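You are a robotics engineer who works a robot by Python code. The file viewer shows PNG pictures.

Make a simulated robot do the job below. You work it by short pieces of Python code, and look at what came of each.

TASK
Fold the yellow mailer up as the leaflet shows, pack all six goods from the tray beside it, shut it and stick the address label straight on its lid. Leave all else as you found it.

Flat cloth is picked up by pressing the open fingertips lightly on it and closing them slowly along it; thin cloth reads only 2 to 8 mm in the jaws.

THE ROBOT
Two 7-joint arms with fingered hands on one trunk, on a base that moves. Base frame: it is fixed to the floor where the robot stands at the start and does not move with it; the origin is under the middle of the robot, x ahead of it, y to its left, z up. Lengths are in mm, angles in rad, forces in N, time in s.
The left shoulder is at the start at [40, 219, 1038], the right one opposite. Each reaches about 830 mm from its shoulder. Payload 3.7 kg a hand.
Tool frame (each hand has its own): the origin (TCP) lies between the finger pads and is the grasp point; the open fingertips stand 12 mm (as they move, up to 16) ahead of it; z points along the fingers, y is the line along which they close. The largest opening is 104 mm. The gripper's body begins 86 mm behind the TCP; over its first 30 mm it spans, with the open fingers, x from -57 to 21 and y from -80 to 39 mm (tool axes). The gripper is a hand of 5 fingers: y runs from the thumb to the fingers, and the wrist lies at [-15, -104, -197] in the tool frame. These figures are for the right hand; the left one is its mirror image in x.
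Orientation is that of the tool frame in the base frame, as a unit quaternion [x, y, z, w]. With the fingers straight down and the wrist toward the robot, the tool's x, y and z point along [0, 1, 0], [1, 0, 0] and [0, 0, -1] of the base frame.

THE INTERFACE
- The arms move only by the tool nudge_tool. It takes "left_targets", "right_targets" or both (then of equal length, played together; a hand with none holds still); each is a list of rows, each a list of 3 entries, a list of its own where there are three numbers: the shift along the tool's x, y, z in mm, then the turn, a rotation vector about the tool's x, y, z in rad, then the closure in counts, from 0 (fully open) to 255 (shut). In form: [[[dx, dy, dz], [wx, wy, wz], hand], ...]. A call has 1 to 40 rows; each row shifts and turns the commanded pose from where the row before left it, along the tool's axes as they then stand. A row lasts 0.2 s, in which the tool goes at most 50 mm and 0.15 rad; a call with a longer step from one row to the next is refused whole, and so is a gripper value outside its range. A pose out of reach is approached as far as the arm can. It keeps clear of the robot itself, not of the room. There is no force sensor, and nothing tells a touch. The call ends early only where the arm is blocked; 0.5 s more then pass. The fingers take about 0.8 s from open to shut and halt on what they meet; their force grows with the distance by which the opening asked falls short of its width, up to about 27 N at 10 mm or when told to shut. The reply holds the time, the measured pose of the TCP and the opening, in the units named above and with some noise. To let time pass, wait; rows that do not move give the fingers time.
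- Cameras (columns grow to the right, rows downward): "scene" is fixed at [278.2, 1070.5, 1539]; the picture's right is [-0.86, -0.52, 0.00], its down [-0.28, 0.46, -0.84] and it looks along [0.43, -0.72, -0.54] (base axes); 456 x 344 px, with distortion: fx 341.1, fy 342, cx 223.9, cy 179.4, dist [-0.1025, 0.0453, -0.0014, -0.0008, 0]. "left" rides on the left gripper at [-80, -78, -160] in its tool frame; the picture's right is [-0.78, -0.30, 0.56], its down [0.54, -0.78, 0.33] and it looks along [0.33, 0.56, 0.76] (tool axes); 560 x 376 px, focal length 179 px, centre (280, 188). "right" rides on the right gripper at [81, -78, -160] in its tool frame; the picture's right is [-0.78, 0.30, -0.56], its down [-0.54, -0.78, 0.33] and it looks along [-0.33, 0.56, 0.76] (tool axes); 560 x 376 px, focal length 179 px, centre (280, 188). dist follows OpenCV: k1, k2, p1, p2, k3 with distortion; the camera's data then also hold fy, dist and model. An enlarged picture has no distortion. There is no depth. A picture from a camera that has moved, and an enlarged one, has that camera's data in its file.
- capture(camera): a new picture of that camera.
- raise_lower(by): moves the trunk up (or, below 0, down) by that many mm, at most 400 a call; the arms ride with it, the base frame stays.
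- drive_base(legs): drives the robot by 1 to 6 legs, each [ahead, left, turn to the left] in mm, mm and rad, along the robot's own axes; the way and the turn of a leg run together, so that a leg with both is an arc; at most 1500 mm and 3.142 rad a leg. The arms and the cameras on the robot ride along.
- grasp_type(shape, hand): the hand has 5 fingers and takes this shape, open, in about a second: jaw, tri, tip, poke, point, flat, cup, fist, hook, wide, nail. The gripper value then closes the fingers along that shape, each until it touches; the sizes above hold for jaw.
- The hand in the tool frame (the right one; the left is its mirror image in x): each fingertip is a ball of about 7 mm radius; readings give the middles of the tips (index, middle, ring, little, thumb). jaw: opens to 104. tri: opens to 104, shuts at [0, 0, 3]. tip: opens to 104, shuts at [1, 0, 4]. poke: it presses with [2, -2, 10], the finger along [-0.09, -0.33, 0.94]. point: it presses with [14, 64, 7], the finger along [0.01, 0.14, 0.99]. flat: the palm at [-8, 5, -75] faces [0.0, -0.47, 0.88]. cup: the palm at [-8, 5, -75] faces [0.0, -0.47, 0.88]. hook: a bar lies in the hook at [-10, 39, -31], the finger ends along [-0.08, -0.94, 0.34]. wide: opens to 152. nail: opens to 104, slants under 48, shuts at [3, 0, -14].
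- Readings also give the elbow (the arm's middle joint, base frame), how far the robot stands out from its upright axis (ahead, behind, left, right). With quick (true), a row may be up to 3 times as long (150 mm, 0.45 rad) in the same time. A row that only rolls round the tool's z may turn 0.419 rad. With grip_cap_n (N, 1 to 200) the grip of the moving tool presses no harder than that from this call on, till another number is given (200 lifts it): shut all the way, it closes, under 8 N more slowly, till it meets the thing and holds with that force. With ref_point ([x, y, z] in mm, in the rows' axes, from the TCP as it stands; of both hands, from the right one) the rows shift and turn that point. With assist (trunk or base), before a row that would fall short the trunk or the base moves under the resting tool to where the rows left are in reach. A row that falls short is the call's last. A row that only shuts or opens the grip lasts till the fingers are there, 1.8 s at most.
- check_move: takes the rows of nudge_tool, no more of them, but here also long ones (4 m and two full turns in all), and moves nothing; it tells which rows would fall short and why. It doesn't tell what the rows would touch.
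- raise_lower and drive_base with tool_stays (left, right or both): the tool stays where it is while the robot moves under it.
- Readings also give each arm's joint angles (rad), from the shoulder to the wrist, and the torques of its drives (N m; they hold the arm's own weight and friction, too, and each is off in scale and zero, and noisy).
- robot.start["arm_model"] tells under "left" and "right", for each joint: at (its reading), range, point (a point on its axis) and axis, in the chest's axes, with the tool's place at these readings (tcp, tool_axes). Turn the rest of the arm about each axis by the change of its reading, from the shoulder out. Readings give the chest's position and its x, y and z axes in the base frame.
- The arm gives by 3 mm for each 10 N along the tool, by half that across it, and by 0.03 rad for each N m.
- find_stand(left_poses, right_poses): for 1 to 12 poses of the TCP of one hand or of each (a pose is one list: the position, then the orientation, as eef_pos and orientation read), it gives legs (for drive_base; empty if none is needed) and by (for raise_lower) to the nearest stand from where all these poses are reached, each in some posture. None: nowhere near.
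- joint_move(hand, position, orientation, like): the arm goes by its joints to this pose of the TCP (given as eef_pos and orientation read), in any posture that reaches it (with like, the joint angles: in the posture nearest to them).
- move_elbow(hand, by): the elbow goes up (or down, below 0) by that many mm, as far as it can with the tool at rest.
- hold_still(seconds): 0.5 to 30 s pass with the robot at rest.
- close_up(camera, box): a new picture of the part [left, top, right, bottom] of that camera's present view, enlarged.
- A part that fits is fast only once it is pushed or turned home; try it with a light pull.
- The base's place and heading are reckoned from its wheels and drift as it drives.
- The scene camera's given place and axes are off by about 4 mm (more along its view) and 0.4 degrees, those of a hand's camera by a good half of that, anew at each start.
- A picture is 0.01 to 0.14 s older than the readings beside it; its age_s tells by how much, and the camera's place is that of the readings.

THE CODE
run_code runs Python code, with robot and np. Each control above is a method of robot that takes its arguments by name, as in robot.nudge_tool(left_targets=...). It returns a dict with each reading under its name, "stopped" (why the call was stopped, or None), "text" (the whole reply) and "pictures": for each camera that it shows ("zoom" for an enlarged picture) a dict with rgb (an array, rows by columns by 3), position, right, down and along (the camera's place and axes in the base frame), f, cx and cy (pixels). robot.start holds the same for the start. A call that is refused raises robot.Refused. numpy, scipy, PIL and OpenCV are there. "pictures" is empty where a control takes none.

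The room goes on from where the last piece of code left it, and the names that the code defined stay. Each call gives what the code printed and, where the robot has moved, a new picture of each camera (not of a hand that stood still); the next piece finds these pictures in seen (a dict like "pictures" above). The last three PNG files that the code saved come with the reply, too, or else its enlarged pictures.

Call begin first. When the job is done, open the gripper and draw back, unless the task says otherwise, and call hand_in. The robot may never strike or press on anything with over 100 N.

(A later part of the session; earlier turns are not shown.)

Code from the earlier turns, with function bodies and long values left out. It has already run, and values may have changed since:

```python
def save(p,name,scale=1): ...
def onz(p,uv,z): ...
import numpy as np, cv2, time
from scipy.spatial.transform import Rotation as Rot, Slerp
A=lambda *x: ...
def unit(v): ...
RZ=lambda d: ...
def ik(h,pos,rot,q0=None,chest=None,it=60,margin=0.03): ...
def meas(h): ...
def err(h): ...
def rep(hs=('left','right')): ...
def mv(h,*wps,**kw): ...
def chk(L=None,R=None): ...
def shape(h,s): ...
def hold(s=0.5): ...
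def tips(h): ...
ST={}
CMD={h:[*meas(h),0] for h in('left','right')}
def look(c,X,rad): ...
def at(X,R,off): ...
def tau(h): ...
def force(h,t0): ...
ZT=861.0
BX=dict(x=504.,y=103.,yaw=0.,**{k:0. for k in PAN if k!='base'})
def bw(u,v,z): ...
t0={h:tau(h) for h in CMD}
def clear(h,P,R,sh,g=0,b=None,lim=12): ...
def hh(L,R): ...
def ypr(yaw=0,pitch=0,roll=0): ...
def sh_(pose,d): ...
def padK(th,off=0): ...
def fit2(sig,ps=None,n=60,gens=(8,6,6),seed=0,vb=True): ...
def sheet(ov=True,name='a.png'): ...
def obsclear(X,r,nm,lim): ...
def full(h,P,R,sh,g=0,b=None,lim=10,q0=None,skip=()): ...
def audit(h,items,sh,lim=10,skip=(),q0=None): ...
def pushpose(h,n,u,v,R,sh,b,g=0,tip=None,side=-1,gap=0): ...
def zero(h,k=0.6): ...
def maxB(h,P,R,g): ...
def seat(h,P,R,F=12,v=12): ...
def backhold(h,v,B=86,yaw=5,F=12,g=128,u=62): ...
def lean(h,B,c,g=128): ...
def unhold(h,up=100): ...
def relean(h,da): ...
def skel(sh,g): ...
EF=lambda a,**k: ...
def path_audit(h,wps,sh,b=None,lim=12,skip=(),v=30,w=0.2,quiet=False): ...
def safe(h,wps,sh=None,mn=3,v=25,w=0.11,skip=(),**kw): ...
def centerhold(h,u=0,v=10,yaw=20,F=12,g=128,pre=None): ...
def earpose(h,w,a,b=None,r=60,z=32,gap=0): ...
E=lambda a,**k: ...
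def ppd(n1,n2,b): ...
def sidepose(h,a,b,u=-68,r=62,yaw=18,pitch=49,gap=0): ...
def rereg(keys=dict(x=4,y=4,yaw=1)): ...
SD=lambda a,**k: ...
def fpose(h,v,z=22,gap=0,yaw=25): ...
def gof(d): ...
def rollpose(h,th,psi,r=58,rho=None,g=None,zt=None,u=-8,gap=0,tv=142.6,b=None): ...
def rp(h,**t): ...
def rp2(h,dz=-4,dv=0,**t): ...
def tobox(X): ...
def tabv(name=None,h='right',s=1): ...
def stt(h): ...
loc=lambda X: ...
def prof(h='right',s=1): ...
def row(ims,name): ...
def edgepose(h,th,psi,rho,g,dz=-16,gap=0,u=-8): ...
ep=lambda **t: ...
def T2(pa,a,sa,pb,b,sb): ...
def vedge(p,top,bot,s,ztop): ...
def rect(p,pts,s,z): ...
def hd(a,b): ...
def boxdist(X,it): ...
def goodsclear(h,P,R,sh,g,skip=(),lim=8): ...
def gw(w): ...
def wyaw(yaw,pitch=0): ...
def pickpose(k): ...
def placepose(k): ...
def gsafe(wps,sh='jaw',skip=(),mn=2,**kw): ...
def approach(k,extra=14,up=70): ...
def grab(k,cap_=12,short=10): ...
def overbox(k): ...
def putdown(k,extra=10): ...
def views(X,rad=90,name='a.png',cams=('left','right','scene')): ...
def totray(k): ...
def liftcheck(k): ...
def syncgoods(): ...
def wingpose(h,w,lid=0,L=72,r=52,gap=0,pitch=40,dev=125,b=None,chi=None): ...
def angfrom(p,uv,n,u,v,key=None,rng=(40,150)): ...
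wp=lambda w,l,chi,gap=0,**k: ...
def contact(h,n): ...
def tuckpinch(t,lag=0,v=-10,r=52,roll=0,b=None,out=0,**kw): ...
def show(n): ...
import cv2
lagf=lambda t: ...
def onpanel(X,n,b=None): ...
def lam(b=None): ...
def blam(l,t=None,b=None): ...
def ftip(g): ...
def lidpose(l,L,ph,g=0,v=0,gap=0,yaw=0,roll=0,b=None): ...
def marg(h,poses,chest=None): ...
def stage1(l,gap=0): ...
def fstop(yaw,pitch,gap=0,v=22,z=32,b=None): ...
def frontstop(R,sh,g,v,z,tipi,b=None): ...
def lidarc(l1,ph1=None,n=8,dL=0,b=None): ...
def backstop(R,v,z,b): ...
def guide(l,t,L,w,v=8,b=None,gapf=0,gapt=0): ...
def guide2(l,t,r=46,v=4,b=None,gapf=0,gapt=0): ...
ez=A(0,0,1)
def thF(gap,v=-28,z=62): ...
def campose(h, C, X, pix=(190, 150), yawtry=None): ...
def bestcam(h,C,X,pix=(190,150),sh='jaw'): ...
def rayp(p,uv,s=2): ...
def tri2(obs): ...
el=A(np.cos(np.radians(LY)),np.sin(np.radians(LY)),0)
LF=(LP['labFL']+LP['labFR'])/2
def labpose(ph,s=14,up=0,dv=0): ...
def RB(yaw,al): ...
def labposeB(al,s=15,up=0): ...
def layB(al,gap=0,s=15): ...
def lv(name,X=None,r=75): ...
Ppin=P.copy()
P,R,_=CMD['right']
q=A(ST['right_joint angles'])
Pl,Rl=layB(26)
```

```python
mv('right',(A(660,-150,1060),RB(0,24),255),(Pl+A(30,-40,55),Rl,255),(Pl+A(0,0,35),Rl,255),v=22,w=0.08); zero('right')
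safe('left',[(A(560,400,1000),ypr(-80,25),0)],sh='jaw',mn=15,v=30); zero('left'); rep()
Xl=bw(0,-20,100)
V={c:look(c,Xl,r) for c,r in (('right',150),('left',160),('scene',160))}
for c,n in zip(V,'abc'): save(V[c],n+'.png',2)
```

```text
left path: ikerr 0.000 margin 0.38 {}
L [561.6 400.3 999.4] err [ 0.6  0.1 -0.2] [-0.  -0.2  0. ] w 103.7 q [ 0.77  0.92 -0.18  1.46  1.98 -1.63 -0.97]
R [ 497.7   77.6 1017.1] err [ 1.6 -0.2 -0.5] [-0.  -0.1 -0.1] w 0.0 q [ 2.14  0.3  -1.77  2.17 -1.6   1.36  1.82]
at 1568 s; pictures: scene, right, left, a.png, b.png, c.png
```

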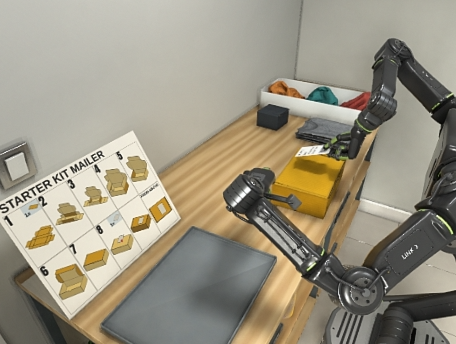

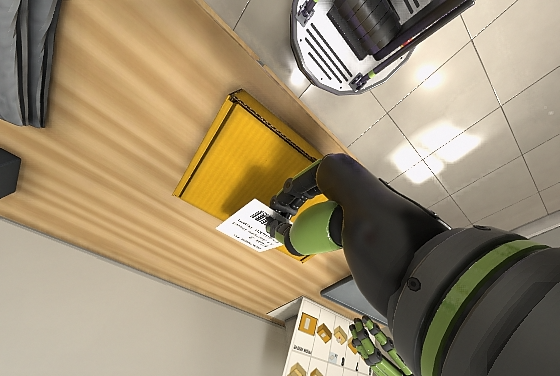

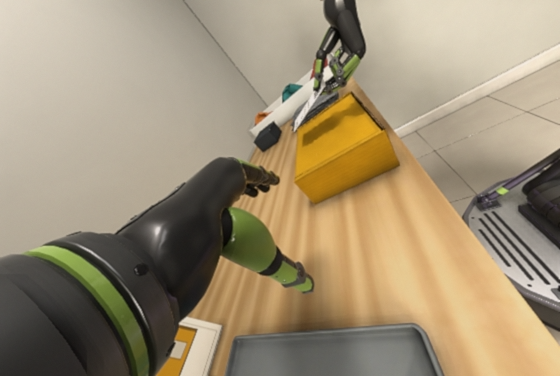

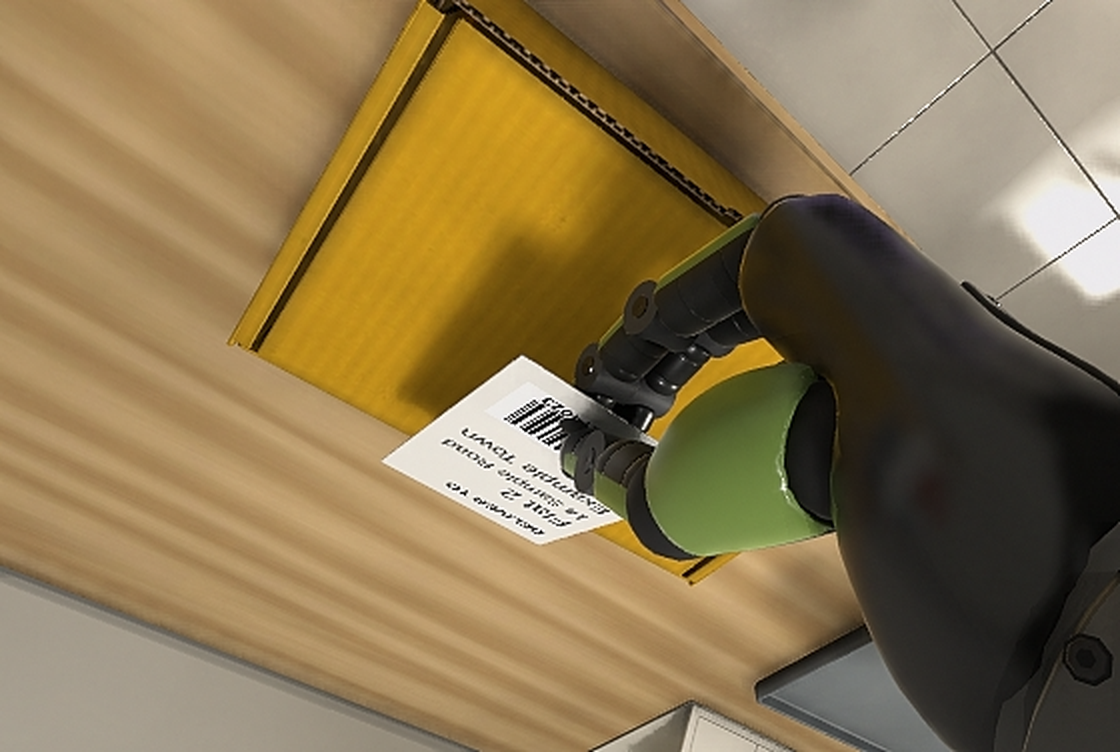

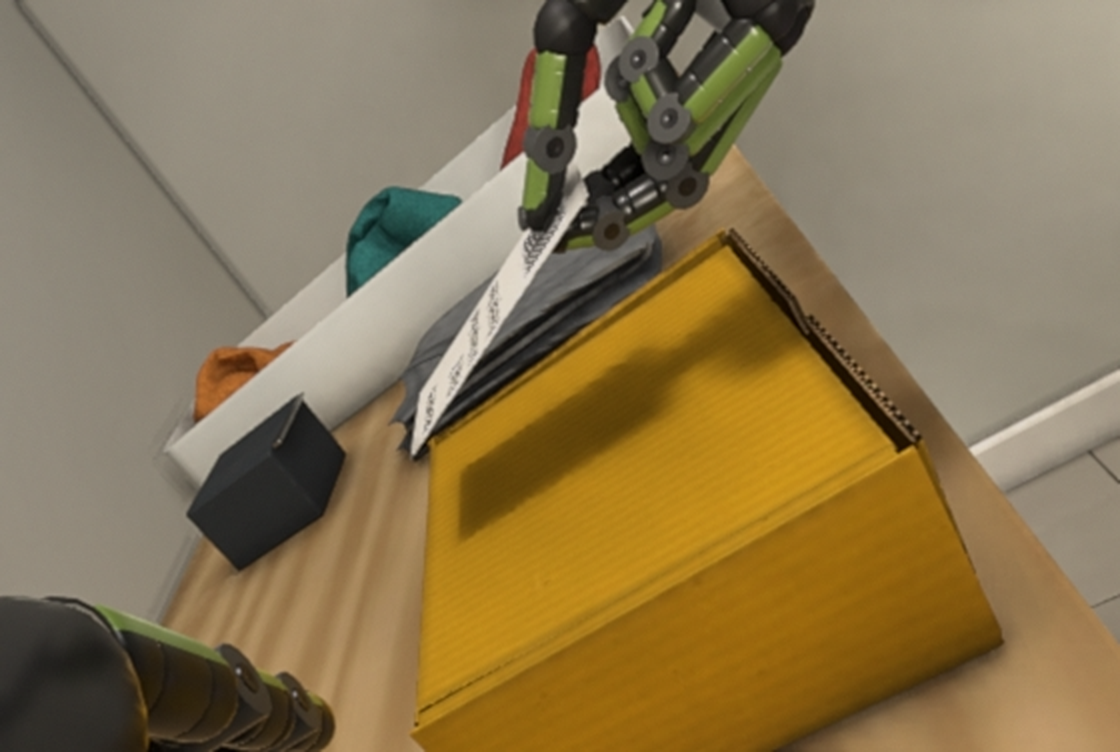

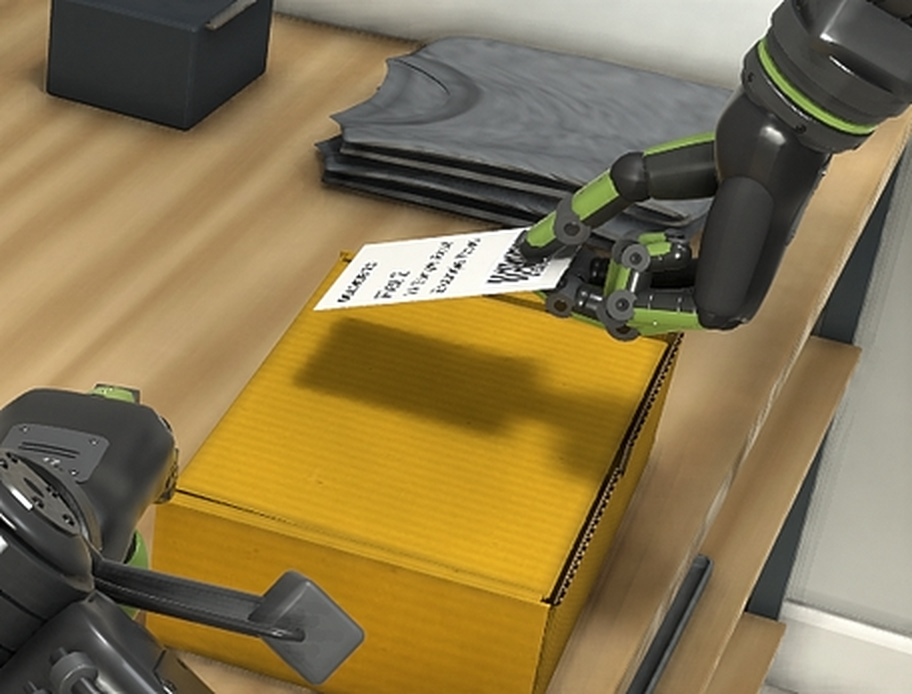

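```python
from scipy.optimize import least_squares
def prj(p,X,dr=None,s=2):
    M=np.array([p['right'],p['down'],p['along']],float); d=(np.atleast_2d(X)-A(p['position']))@M.T
    if dr is not None: d=Rot.from_rotvec(dr).apply(d)
    return np.c_[d[:,0]/d[:,2]*p['f']+p['cx'],d[:,1]/d[:,2]*p['f']+p['cy']]*s
LC={'FL':A(57.5,38,0),'FR':A(57.5,-38,0),'NL':A(-57.5,38,0),'NR':A(-57.5,-38,0)}
BC={'oBR':A(87,-135,80),'oBL':A(87,135,80),'oFL':A(-87,135,80),'oFR':A(-87,-135,80),'bFL':A(-87,135,0)}
def fitlab(V,ol,ob,x0):
    cams=list(V)
    def res(x):
        Rl_=Rot.from_euler('ZYX',x[3:6],degrees=True); out=[]
        for i,c in enumerate(cams):
            dr=np.radians(x[9+3*i:12+3*i]); wt={'right':1,'left':.6,'scene':.8}[c]
            for k,uv in ol.get(c,{}).items(): out+=list((prj(V[c],x[:3]+Rl_.apply(LC[k]),dr)[0]-uv)*wt/1.5)
            for k,uv in ob.get(c,{}).items(): out+=list((prj(V[c],A(x[6],x[7],ZT)+RZ(x[8]).apply(BC[k]),dr)[0]-uv)*wt/3)
        return np.r_[out,x[9:]/0.3]
    s=least_squares(res,np.r_[x0,np.zeros(3*len(cams))]); return s.x,s.fun
ol={'right':{'FR':(383,461),'FL':(541,545),'NR':(522,355)},'scene':{'FL':(314,310),'FR':(364,243),'NL':(554,289)},'left':{'FL':(413,457),'FR':(418,396),'NL':(588,192)}}
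ob={'right':{'oBR':(229,344),'oBL':(693,585)},'scene':{'oBR':(341,252),'oFL':(553,603),'oFR':(684,337)},'left':{'oBL':(414,727),'oFL':(918,445),'oFR':(728,230),'bFL':(1003,643)}}
x,f=fitlab(V,ol,ob,[535,80,995,3,26,0,528.6,101,2.8]); print(x.round(2)); print(f.round(1))
Rlab=Rot.from_euler('ZYX',x[3:6],degrees=True); Plab=x[:3]
BX.update(x=float(x[6]),y=float(x[7]),yaw=float(x[8]))
for k in LC: print(k,tobox(Plab+Rlab.apply(LC[k])).round(1))
Pm,Rm=meas('right'); LREL=(Rm.inv().apply(Plab-Pm),Rm.inv()*Rlab); print(LREL[0],[Rm.inv().apply(Plab+Rlab.apply(LC[k])-Pm).round(1) for k in LC])
```

```text
[ 538.57   78.89 1005.71    2.99   20.65    0.45  530.62   99.63    3.63   -0.16    0.23   -0.14   -0.25    0.26    0.12    0.01    0.09    0.3 ]
[-0.5  0.6 -0.5 -0.6  0.3  0.1 -0.1 -1.   1.   0.2 -1.2  0.6  0.7 -0.8  0.3 -0.3 -0.6  0.4 -0.7  0.2 -0.7 -0.5  1.1  0.3 -0.8  0.3 -0.6  1.3  1.5 -0.5  1.1
 -0.7 -0.4  1.4 -0.9 -2.9 -0.5  0.8 -0.5 -0.8  0.9  0.4  0.   0.3  1. ]
FL [ 61.   16.2 124.7]
FR [ 59.9 -59.8 124.2]
NL [-46.6  17.4 165.3]
NR [-47.7 -58.6 164.7]
[ 0.714 -7.535 41.768] [array([-37.5, -13.1,  98.9]), array([ 38.5, -12.3,  99.2]), array([-37.1,  -2.7, -15.7]), array([ 38.9,  -2. , -15.3])]
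at 1568 s; pictures: none, as the robot has not moved
```

```python
pr=V['right']
f2=lambda uv,z:onz(pr,A(uv)/2,z)
a,b_,c=f2((229,344),ZT+80),f2((693,585),ZT+80),f2((421,0),ZT+80); a,b_,c=[np.ravel(t) for t in (a,b_,c)]
print(np.degrees(np.arctan2(*(b_-a)[[1,0]]))-90, np.degrees(np.arctan2(*(a-c)[[1,0]])), np.linalg.norm(b_-a))
BX['yaw']=3.3; eu=unit(bw(1,0,0)-bw(0,0,0)); ev=unit(bw(0,1,0)-bw(0,0,0))
def laypose(tilt,gap,du=0,dv=0,dyaw=0):
    Rl_=Rot.from_euler('ZYX',[BX['yaw']+dyaw,tilt,0],degrees=True); Pl_=bw(57.5+du,-20.4+dv,79+gap)-Rl_.apply(A(57.5,0,0))
    R=Rl_*LREL[1].inv(); return Pl_-R.apply(LREL[0]),R
P,R=laypose(23.5,0); print(tobox(P).round(1),clear('right',P,R,'jaw',255,BX,20),clear('right',P,R,'jaw',228,BX,20))
zero('right'); mv('right',laypose(23.5,20)+(255,),laypose(23.5,4)+(255,),v=8,w=0.05); zero('right')
shape('left','tip'); hold(1.0); GL=gw(34); mv('left',(*CMD['left'][:2],GL)); hold(0.8); TL=A(ST['left_fingertips']); print(TL)
RLp=ypr(-90,0); mid=(TL[0]+TL[4])/2
def pinpose(gap): return at(bw(51,-20.4,79+10.8+gap),RLp,mid),RLp
Pp,_=pinpose(0); print(tobox(Pp+RLp.apply(TL[[0,4]])).round(1),hh((Pp,RLp,'tip',GL),(P,R,'jaw',228)),hh((Pp+A(15,30,50),RLp,'tip',GL),(P,R,'jaw',228)))
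V={c:look(c,bw(10,-20,95),r) for c,r in (('right',130),('left',130),('scene',130))}
for c,n in zip(V,'abc'): save(V[c],n+'.png',2)
```

```text
3.841991365229106 3.7642137856221756 268.84691176631344
[-35.5 -19.6 115.3] {'F': (13.2, 'middle1'), 'lid': (14.2, 'middle1'), 'tuck': (14.3, 'middle1')} {'F': (8.9, 'middle1'), 'lid': (10.9, 'middle1'), 'tuck': (10.9, 'middle1')}
[[ -0.3  23.6   4.2]
 [  9.4  -4.1 -47.6]
 [ 24.9  -6.8 -55.1]
 [ 36.9  -7.8 -61.4]
 [  0.2 -24.1   2.6]]
[[ 50.7 -44.3  89. ]
 [ 51.2   3.5  90.6]] (57, 'cam', 'wrist') (81, 'index3', 'thumb3')
at 1575 s; pictures: scene, right, left, a.png, b.png, c.png
```

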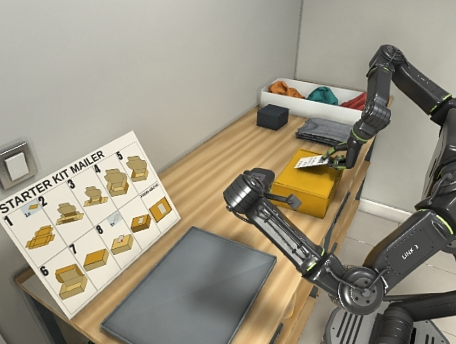

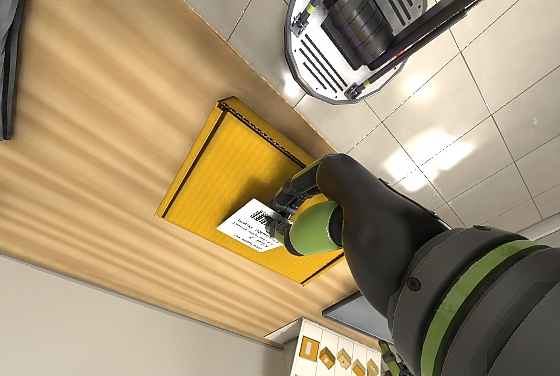

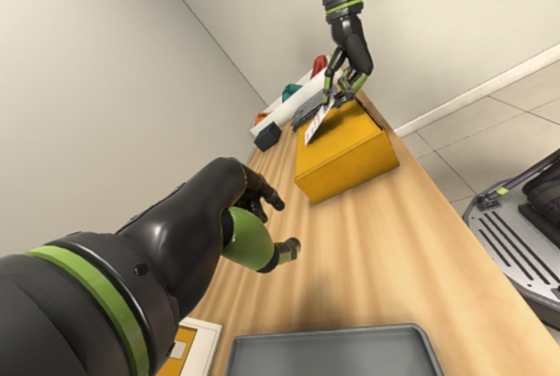

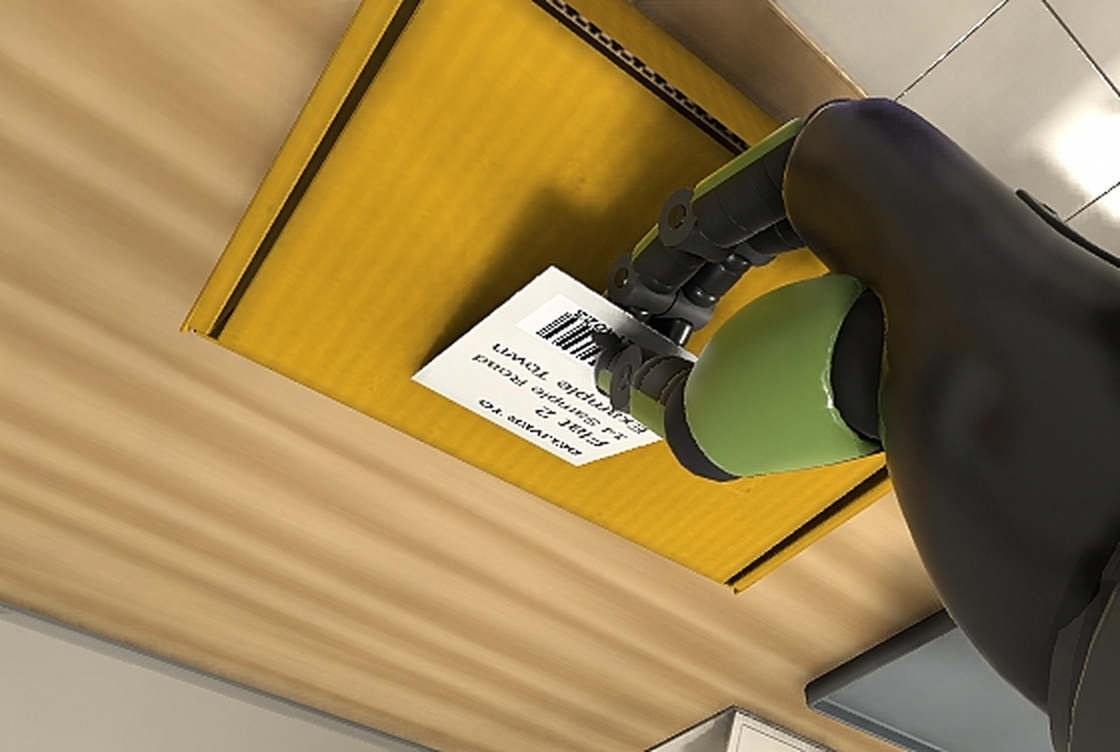

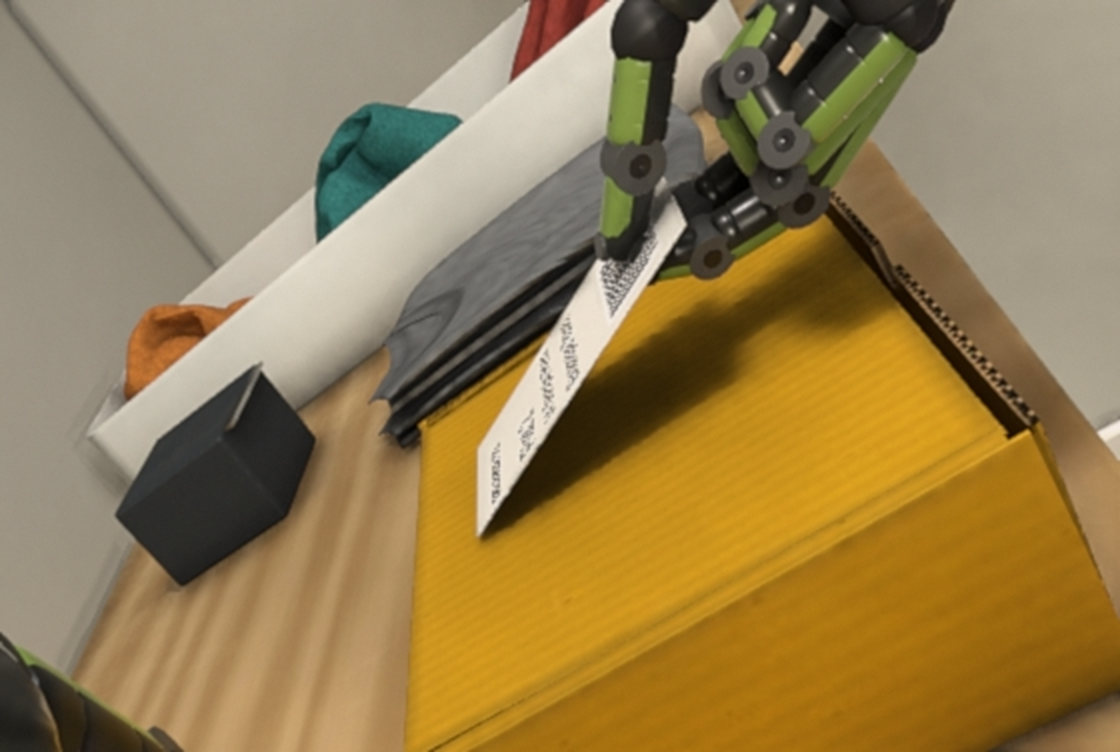

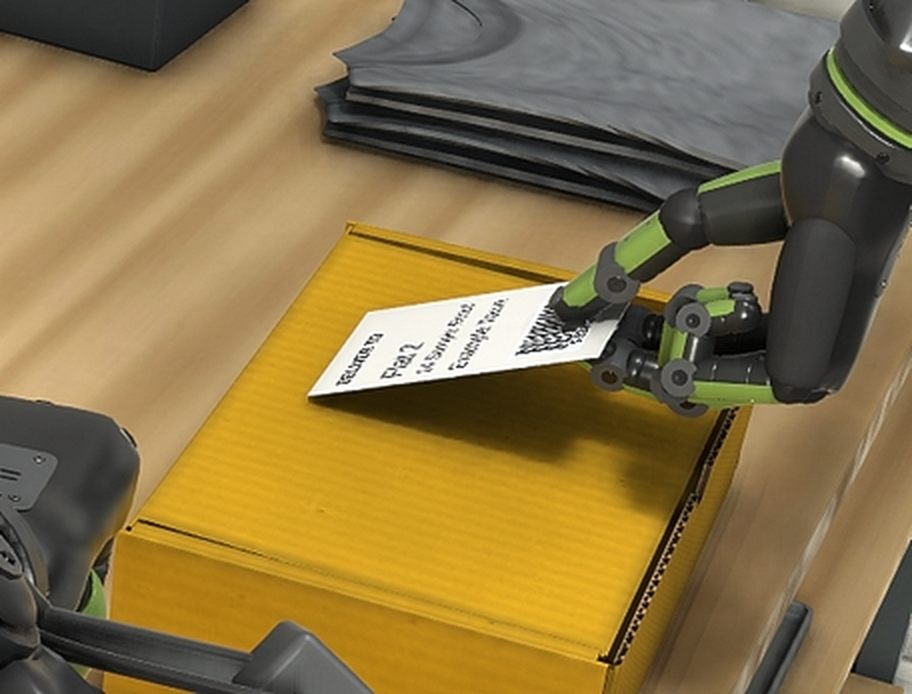

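```python
pr=V['right']; f2=lambda uv,z:np.ravel(onz(pr,A(uv)/2,ZT+z))
h0,h1=f2((216,341),79.5),f2((727,585),79.5); o0,o1=f2((181,330),80),f2((737,594),80)
d=unit(h1-h0); n=A(d[1],-d[0],0); print('lid width',np.linalg.norm(h1-h0).round(1),np.linalg.norm(o1-o0).round(1),'yaw',np.degrees(np.arctan2(d[1],d[0]))-90)
for z in (81,83,85):
    l0,l1=f2((411,378),z),f2((578,466),z); e=l1-l0; c=(l0+l1)/2-(h0+h1)/2
    print(z,'w',np.linalg.norm(e).round(1),'rel yaw',np.degrees(np.arcsin(np.cross(d,unit(e))[2])).round(2),'v',(c@d).round(1),'from hinge',(c@n).round(1))
ol={'right':{'FR':(411,378),'FL':(578,466),'NR':(553,265)},'scene':{'FL':(307,397),'FR':(368,311),'NL':(599,358)},'left':{'FL':(478,539),'FR':(477,449),'NL':(686,222)}}
ob={'right':{'oBR':(181,330),'oBL':(737,594)},'scene':{'oBR':(346,221),'oFL':(613,666)},'left':{'oFL':(1032,428)}}
x2,f=fitlab(V,ol,ob,x[:9]); print(x2.round(2)); Rl2=Rot.from_euler('ZYX',x2[3:6],degrees=True)
for k in LC: print(k,RZ(-x2[8]).apply(x2[:3]+Rl2.apply(LC[k])-A(x2[6],x2[7],ZT)).round(1))
```

```text
lid width 248.6 268.5 yaw 3.7057451591497426
81 w 77.6 rel yaw -1.19 v -21.6 from hinge -28.0
83 w 76.8 rel yaw -1.19 v -22.4 from hinge -30.1
85 w 76.0 rel yaw -1.19 v -23.3 from hinge -32.2
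[536.65  79.59 965.65   3.64  23.87   0.65 531.09  99.87   4.    -0.07   0.15  -0.03  -0.31   0.22   0.03  -0.01   0.09   0.08]
FL [57.1 17.1 81.8]
FR [ 56.3 -58.9  81. ]
NL [-48.   17.7 128.3]
NR [-48.9 -58.3 127.5]
at 1575 s; pictures: none, as the robot has not moved
```

```python
mv('right',laypose(23.5,4,0.7,1.0,0.85)+(255,),v=3,w=0.02); zero('right')
mv('right',laypose(23.5,0.3,0.7,1.0,0.85)+(255,),v=3,w=0.02); hold(); rep(['right'])
wl=[(A(600,250,1030),ypr(-88,10),GL),(Pp+A(10,20,50),RLp,GL),(Pp+A(0,0,8),RLp,GL)]
safe('left',wl,sh='tip',mn=5,v=25); zero('left'); print(tobox(tips('left')[[0,4]]).round(1))
views(bw(40,-20,88),60,'a.png')
```

```text
R [497.2  78.  977.4] err [0.2 0.3 0.8] [-0.1  0.4  0.2] w 0.0 q [ 2.06  0.28 -1.82  2.16 -1.66  1.32  1.82]
left path: ikerr 0.000 margin 0.32 {'lid': (12, 'thumb3')}
[[ 52.2 -41.2  97.7]
 [ 52.6   7.8  99. ]]
at 1582 s; pictures: scene, right, left, a.png
```

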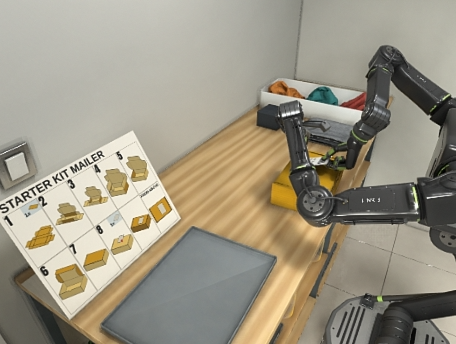

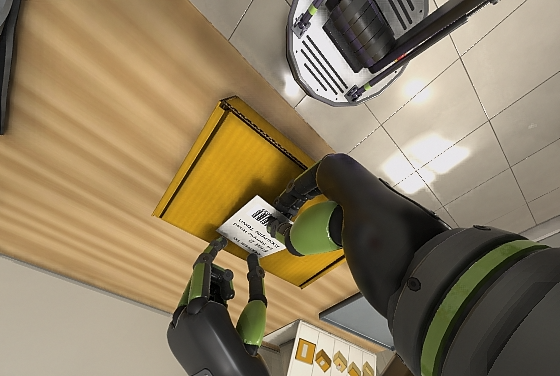

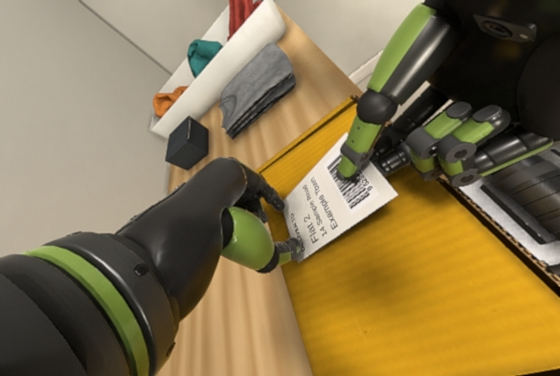

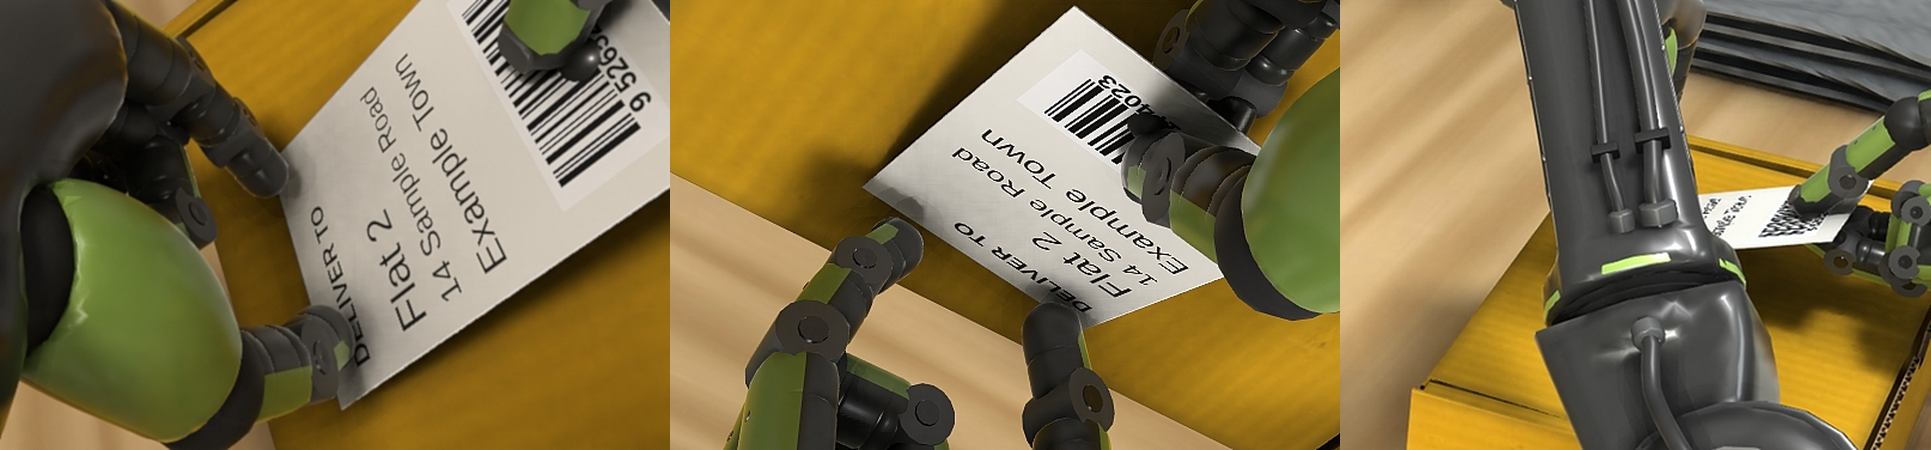

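```python
P,R,_=CMD['left']; P=P-eu*3-ev*3
mv('left',(P,R,GL),v=3); hold(); mv('left',(P-ez*2,R,GL),v=2); hold(); t0['left']=tau('left')
for d in (4,6,8,9.5,11):
    mv('left',(P-ez*d,R,GL),v=2); hold(); F=force('left',t0['left'])[:3]; print(d,tobox(tips('left')[[0,4]]).round(1).tolist(),err('left')[0].round(1),F.round(1))
    if F[2]>2.5: break
views(bw(40,-20,88),60,'a.png',('left','right'))
```

```text
4 [[49.3, -46.2, 92.7], [49.7, 2.8, 94.0]] [ 0.7 -0.8 -0.7] [-0.4  1.1  0.8]
6 [[49.8, -47.8, 92.2], [50.3, 1.2, 93.5]] [ 1.3 -2.3  0.8] [0.7 0.8 1.3]
8 [[49.5, -47.1, 93.1], [50.2, 2.0, 93.4]] [ 1.2 -1.5  2.9] [ 2.5 -0.1  4.8]
at 1588 s; pictures: scene, left, a.png
```

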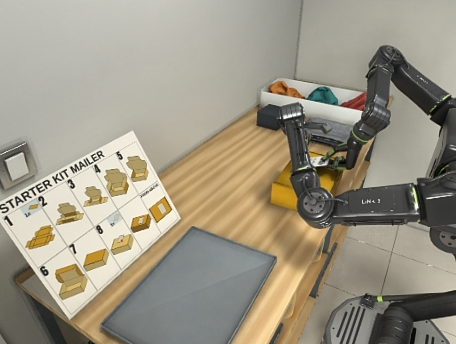

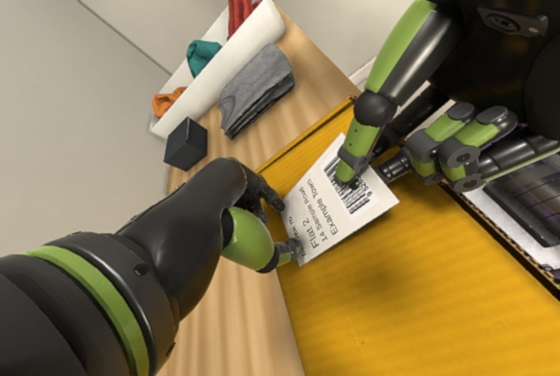

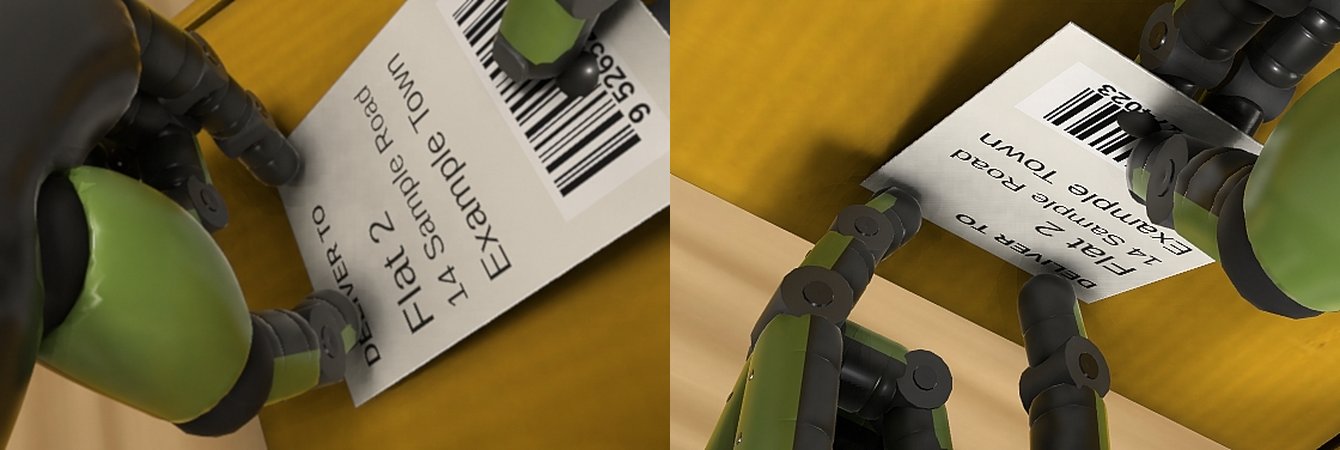

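```python
P,R,_=CMD['right']
mv('right',(P+ez*2,R,gw(10)),v=3,grip_cap_n=200); hold(0.6); print(ST['right_fingertips'])
views(bw(0,-20,100),80,'a.png',('left','right'))
mv('right',(P+ez*1-eu*15,R,gw(10)),(P+ez*1-eu*36,R,gw(10)),v=4); hold(0.8)
views(bw(0,-20,90),90,'b.png',('left','right')); print(force('left',t0['left'])[:3].round(1),tobox(tips('left')[[0,4]]).round(1))
```

```text
[[9.2, 8.3, 3.1], [-9.8, 11.5, 3.9], [-24.9, -3.5, -64.3], [-37.8, -5.5, -69.7], [-0.5, -10.8, 2.2]]
[ 0.6 -0.3  0.2] [[ 49.2 -47.2  88.6]
 [ 48.6   1.5  89.7]]
at 1593 s; pictures: scene, right, a.png, b.png
```

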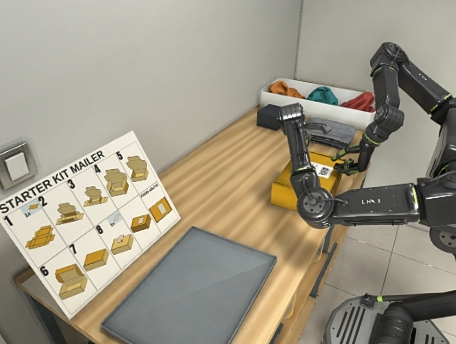

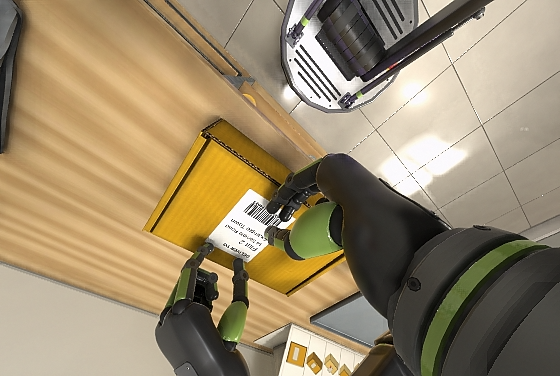

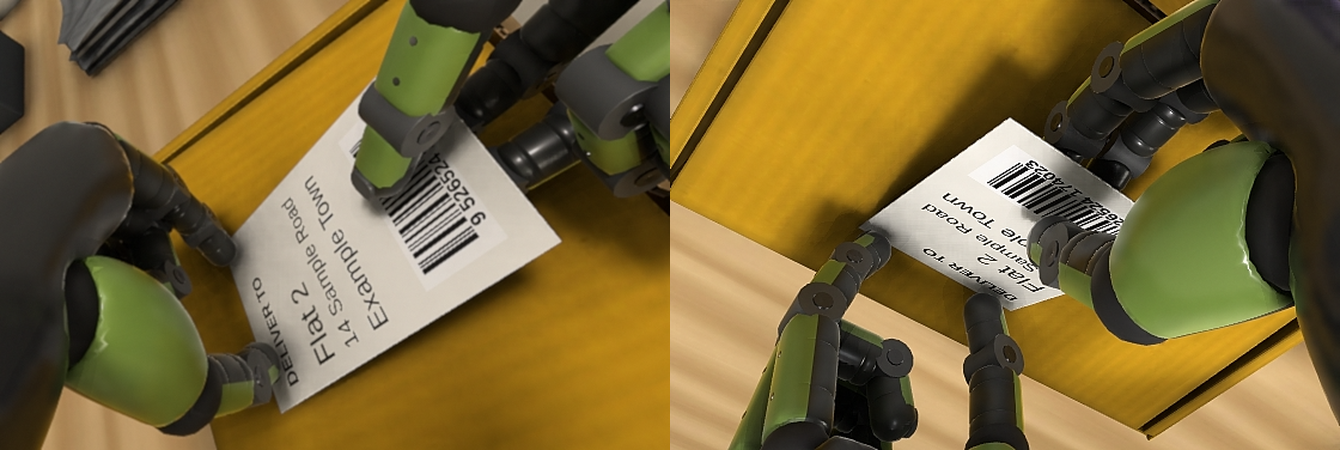

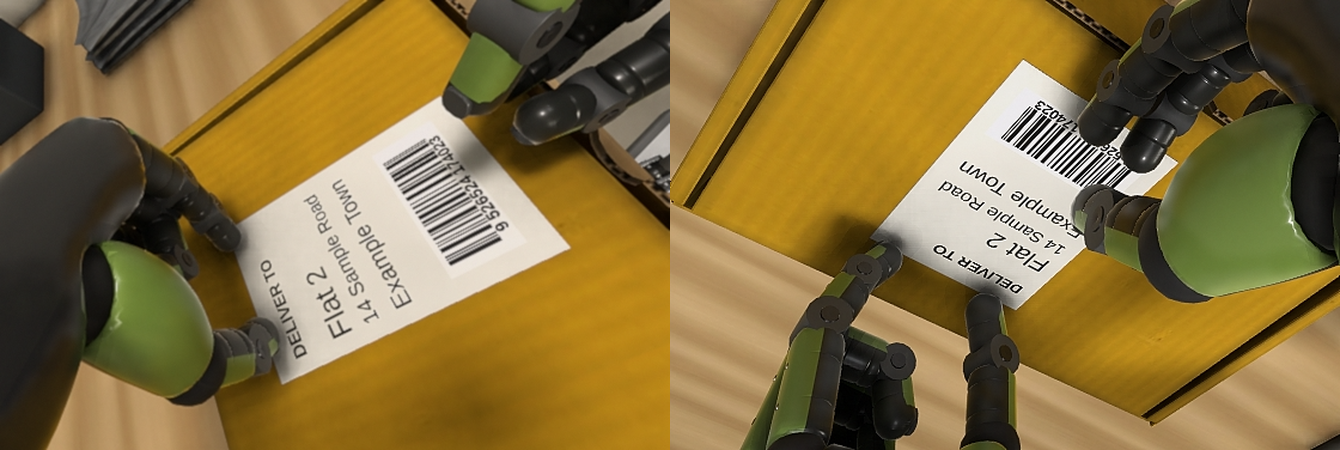

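```python
P,R,_=CMD['left']; mv('left',(P+ez*12,R,GL),v=5); mv('left',(P+ez*50+ev*50+eu*25,R,GL),v=20)
P,R,g=CMD['right']; mv('right',(P+ez*40,R,g),(P+ez*60+ev*110+eu*20,R,g),v=20) if hh((*CMD['left'][:2],'tip',GL),(P+ez*60+ev*110+eu*20,R,'jaw',g))[0]>25 else print('skip',hh((*CMD['left'][:2],'tip',GL),(P+ez*60+ev*110+eu*20,R,'jaw',g)))
hold(); rep()
V={c:look(c,bw(0,-10,80),r) for c,r in (('right',150),('left',140))}
for c,n in zip(V,'ab'): save(V[c],n+'.png',2)
```

```text
L [ 602.8  131.1 1004.5] err [ 0.  -0.9 -0.1] [-0.  0.  0.] w 32.9 q [ 1.29  0.31 -0.77  1.39  1.5  -1.66 -0.56]
R [ 476.3  187.1 1038.6] err [1.6 0.5 1. ] [-0.1  0.2 -0.1] w 9.6 q [ 2.14 -0.04 -1.65  1.84 -1.46  1.43  1.81]
at 1599 s; pictures: scene, right, left, a.png, b.png
```

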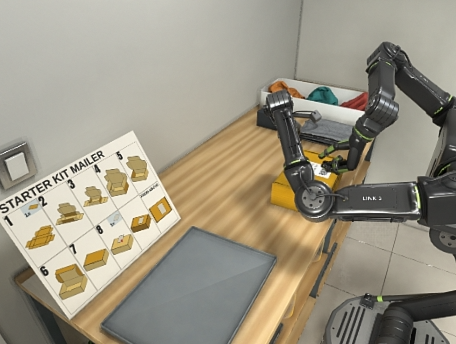

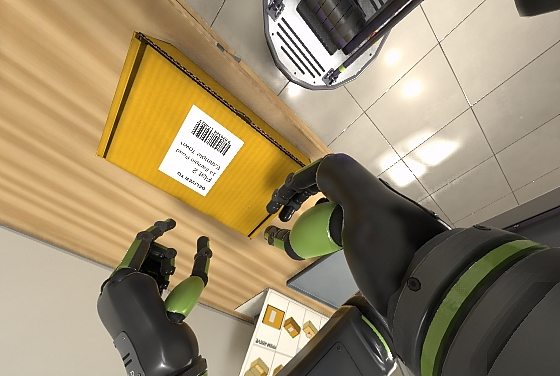

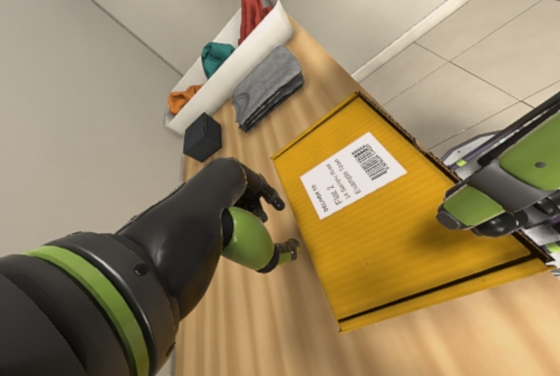

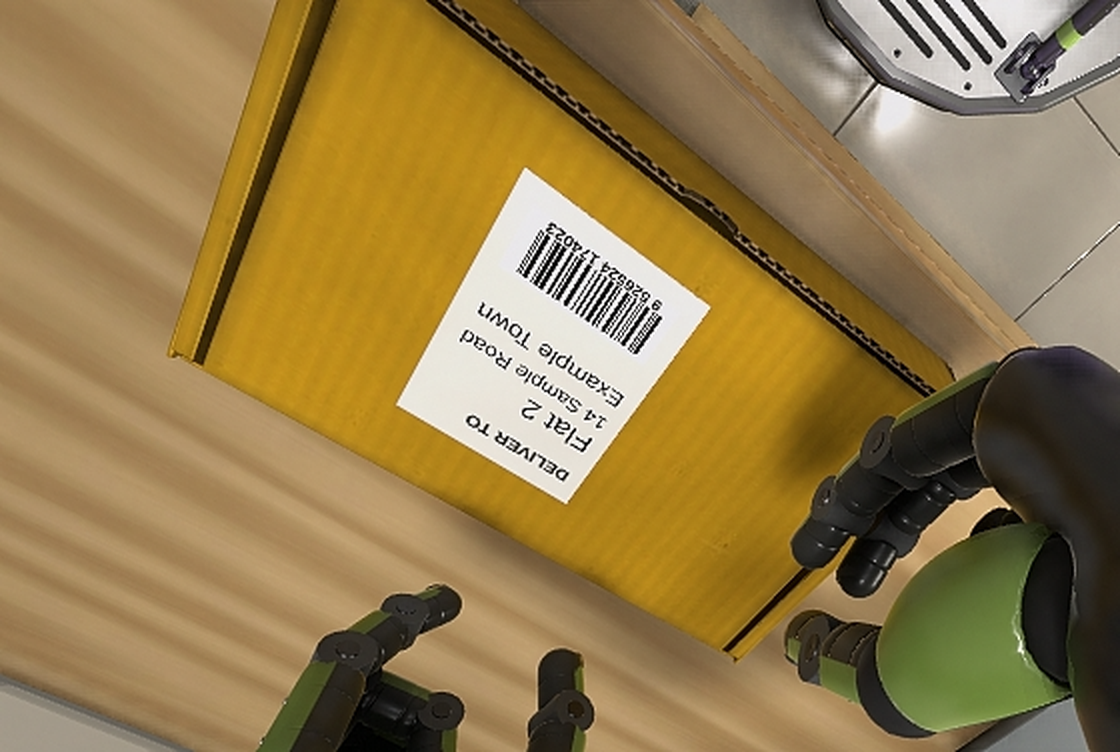

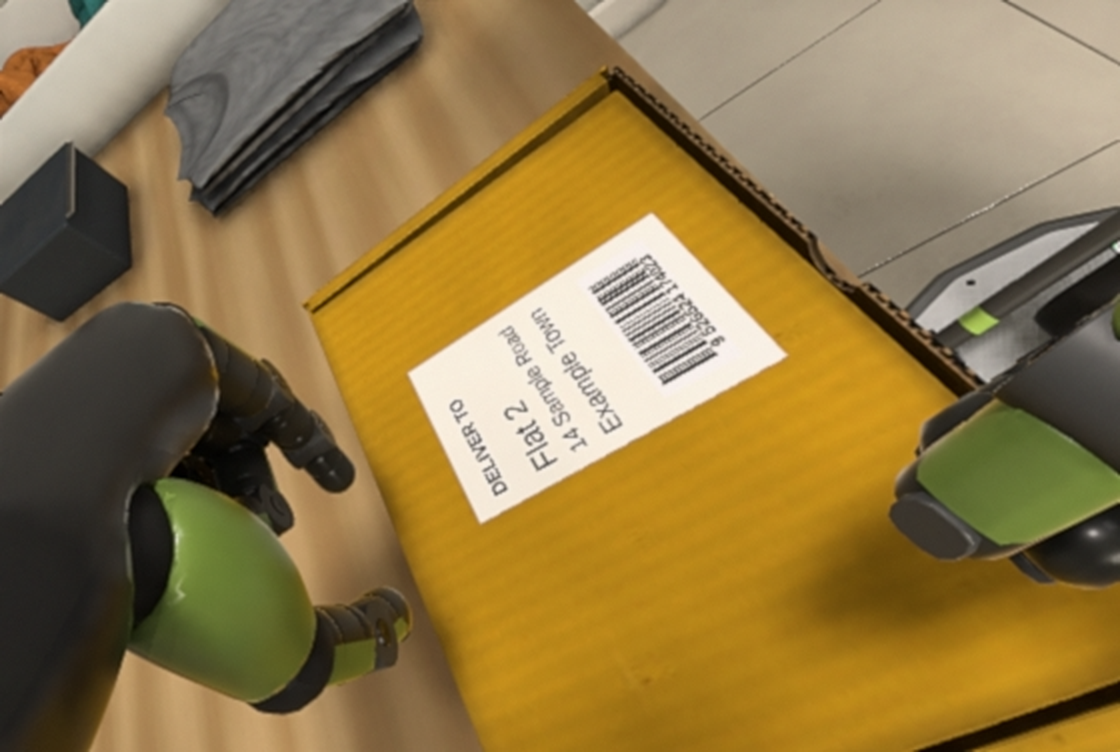

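```python
def labcheck(lab,pts):
    H=cv2.getPerspectiveTransform(np.float32(lab),np.float32([[57.5,38],[57.5,-38],[-57.5,-38],[-57.5,38]]))
    return {k:cv2.perspectiveTransform(np.float32([[v]]),H)[0,0].round(1) for k,v in pts.items()}
q=labcheck([(566,504),(396,405),(526,167),(710,307)],{'hR':(203,365),'hL':(725,650),'sR':(336,0),'fR':(427,0),'fL':(925,398)}); print(q)
print('hinge skew',np.degrees(np.arctan2(q['hL'][0]-q['hR'][0],q['hL'][1]-q['hR'][1])),'side skew',np.degrees(np.arctan2(q['hR'][1]-q['sR'][1],q['hR'][0]-q['sR'][0])),'lid centre rel label',(q['hR'][1]+q['hL'][1])/2,((q['hR'][0]+q['hL'][0])+(q['fR'][0]+q['fL'][0]))/4)
P,R,g=CMD['right']
wr=[(P-ev*200+ez*20+eu*20,R,g),(A(540,-150,1060),R,g)]
print([hh((*CMD['left'][:2],'tip',GL),(P+(wr[0][0]-P)*s,R,'jaw',g)) for s in (0,.3,.6,1)])
safe('right',wr,sh='jaw',mn=15,v=30)
```

```text
{'hR': array([  87.5, -101.5], dtype=float32), 'hL': array([ 87. , 144.4], dtype=float32), 'sR': array([ -63.3, -103.4], dtype=float32), 'fR': array([-81.2, -82.4], dtype=float32), 'fL': array([-83. , 128.9], dtype=float32)}
hinge skew -0.11650204 side skew 0.72185874 lid centre rel label 21.449997 2.5750008
[(71, 'cam', 'wrist'), (82, 'cam', 'wrist'), (83, 'index1', 'thumb3'), (115, 'index1', 'ring3')]
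right path: ikerr 0.000 margin 0.26 {}
at 1602 s; pictures: scene, right
```

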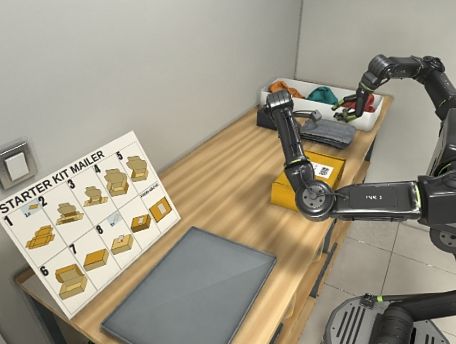

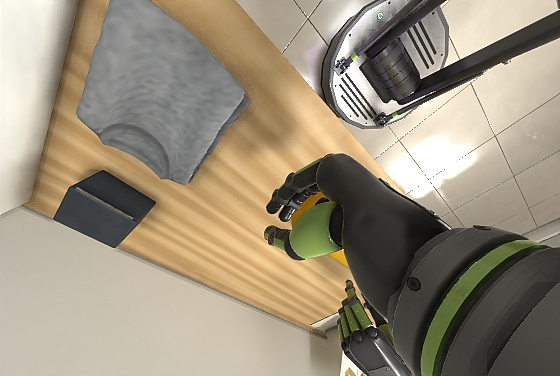

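```python
def press(u,v=-21.4,Ft=10,z0=93,zmin=74,g=None,off=None):
    g=CMD['left'][2] if g is None else g; off=mid if off is None else off
    X=lambda z:(at(bw(u,v,z),RLp,off),RLp,g)
    mv('left',X(z0+8),v=20); mv('left',X(z0),v=6); hold(); t=tau('left'); z=z0-2; log=[]
    while z>zmin:
        z-=2; mv('left',X(z),v=4); hold(); F=force('left',t)[:3]; zz=tobox(tips('left')[[0,4]])[:,2]; log.append((z,round(float(zz.mean()),1),round(float(F[2]),1)))
        if F[2]>Ft or zz.mean()-z>7: break
    hold(1.0); print(u,v,tobox(tips('left')[[0,4]])[:,:2].round().tolist(),log); mv('left',X(z0+8),v=8)
zero('left')
press(46); press(22)
views(bw(0,-20,80),110,'a.png',('left','scene'))
```

```text
46 -21.4 [[46.0, -47.0], [46.0, 3.0]] [(89, 89.3, -0.8), (87, 88.5, 1.7), (85, 88.8, 5.2), (83, 87.9, 8.8), (81, 88.4, 9.9)]
22 -21.4 [[22.0, -45.0], [22.0, 2.0]] [(89, 90.1, 0.1), (87, 88.6, 0.1), (85, 86.8, 2.3), (83, 86.5, 6.7), (81, 87.2, 9.4), (79, 86.4, 12.8)]
at 1623 s; pictures: scene, left, a.png
```

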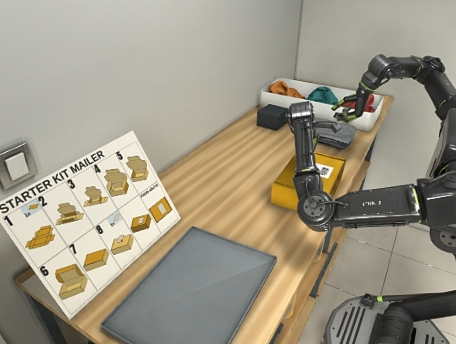

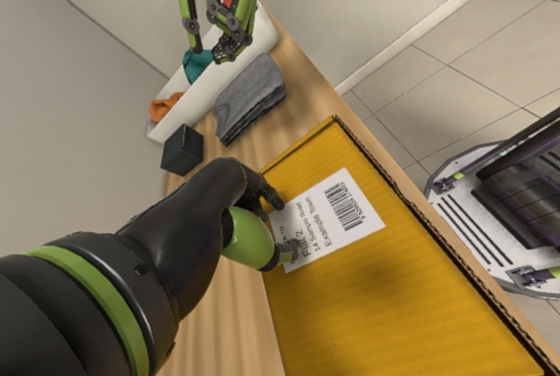

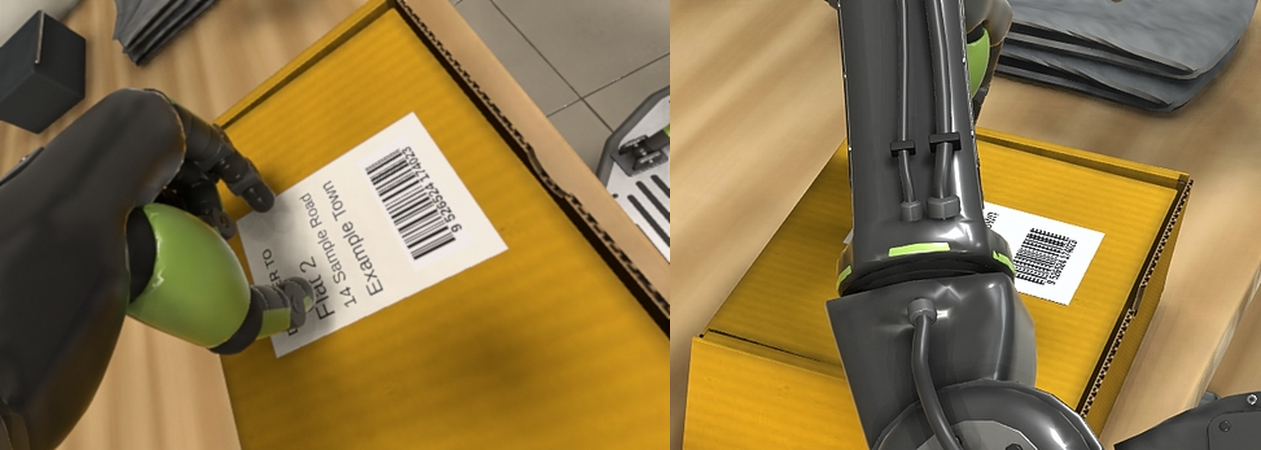

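```python
press(0,z0=91); press(-23,z0=90); press(-46,z0=89,zmin=72)
GM=gw(4); mv('left',(*CMD['left'][:2],GM)); hold(0.8); TM=A(ST['left_fingertips']); midM=(TM[0]+TM[4])/2; print(TM[[0,4]])
for u,z0 in ((-38,89),(0,91),(38,93)): press(u,z0=z0,off=midM,zmin=72)
views(bw(0,-20,80),110,'a.png',('left','scene'))
```

```text
0 -21.4 [[-0.0, -46.0], [-1.0, 3.0]] [(87, 87.3, -0.7), (85, 86.4, 2.0), (83, 86.5, 6.9), (81, 87.7, 9.5), (79, 87.0, 13.4)]
-23 -21.4 [[-22.0, -46.0], [-23.0, 1.0]] [(86, 86.0, -0.4), (84, 85.5, 2.6), (82, 85.3, 7.2), (80, 86.7, 8.6), (78, 86.6, 12.0)]
-46 -21.4 [[-47.0, -45.0], [-46.0, 4.0]] [(85, 86.9, -0.3), (83, 85.8, 3.3), (81, 85.4, 5.6), (79, 85.6, 9.5), (77, 84.6, 12.5)]
[[-1.2  9.6  4.2]
 [ 0.6 -9.5  2.8]]
-38 -21.4 [[-39.0, -32.0], [-36.0, -13.0]] [(85, 86.7, 0.2), (83, 85.2, 3.2), (81, 85.0, 5.9), (79, 84.6, 11.5)]
0 -21.4 [[-2.0, -27.0], [-1.0, -15.0]] [(87, 87.2, 0.4), (85, 86.8, 1.7), (83, 87.3, 5.7), (81, 87.0, 8.4), (79, 86.7, 10.5)]
38 -21.4 [[38.0, -32.0], [39.0, -13.0]] [(89, 91.4, 1.1), (87, 88.2, 1.1), (85, 88.0, 4.7), (83, 89.4, 7.1), (81, 86.7, 10.9)]
at 1682 s; pictures: scene, left, a.png
```

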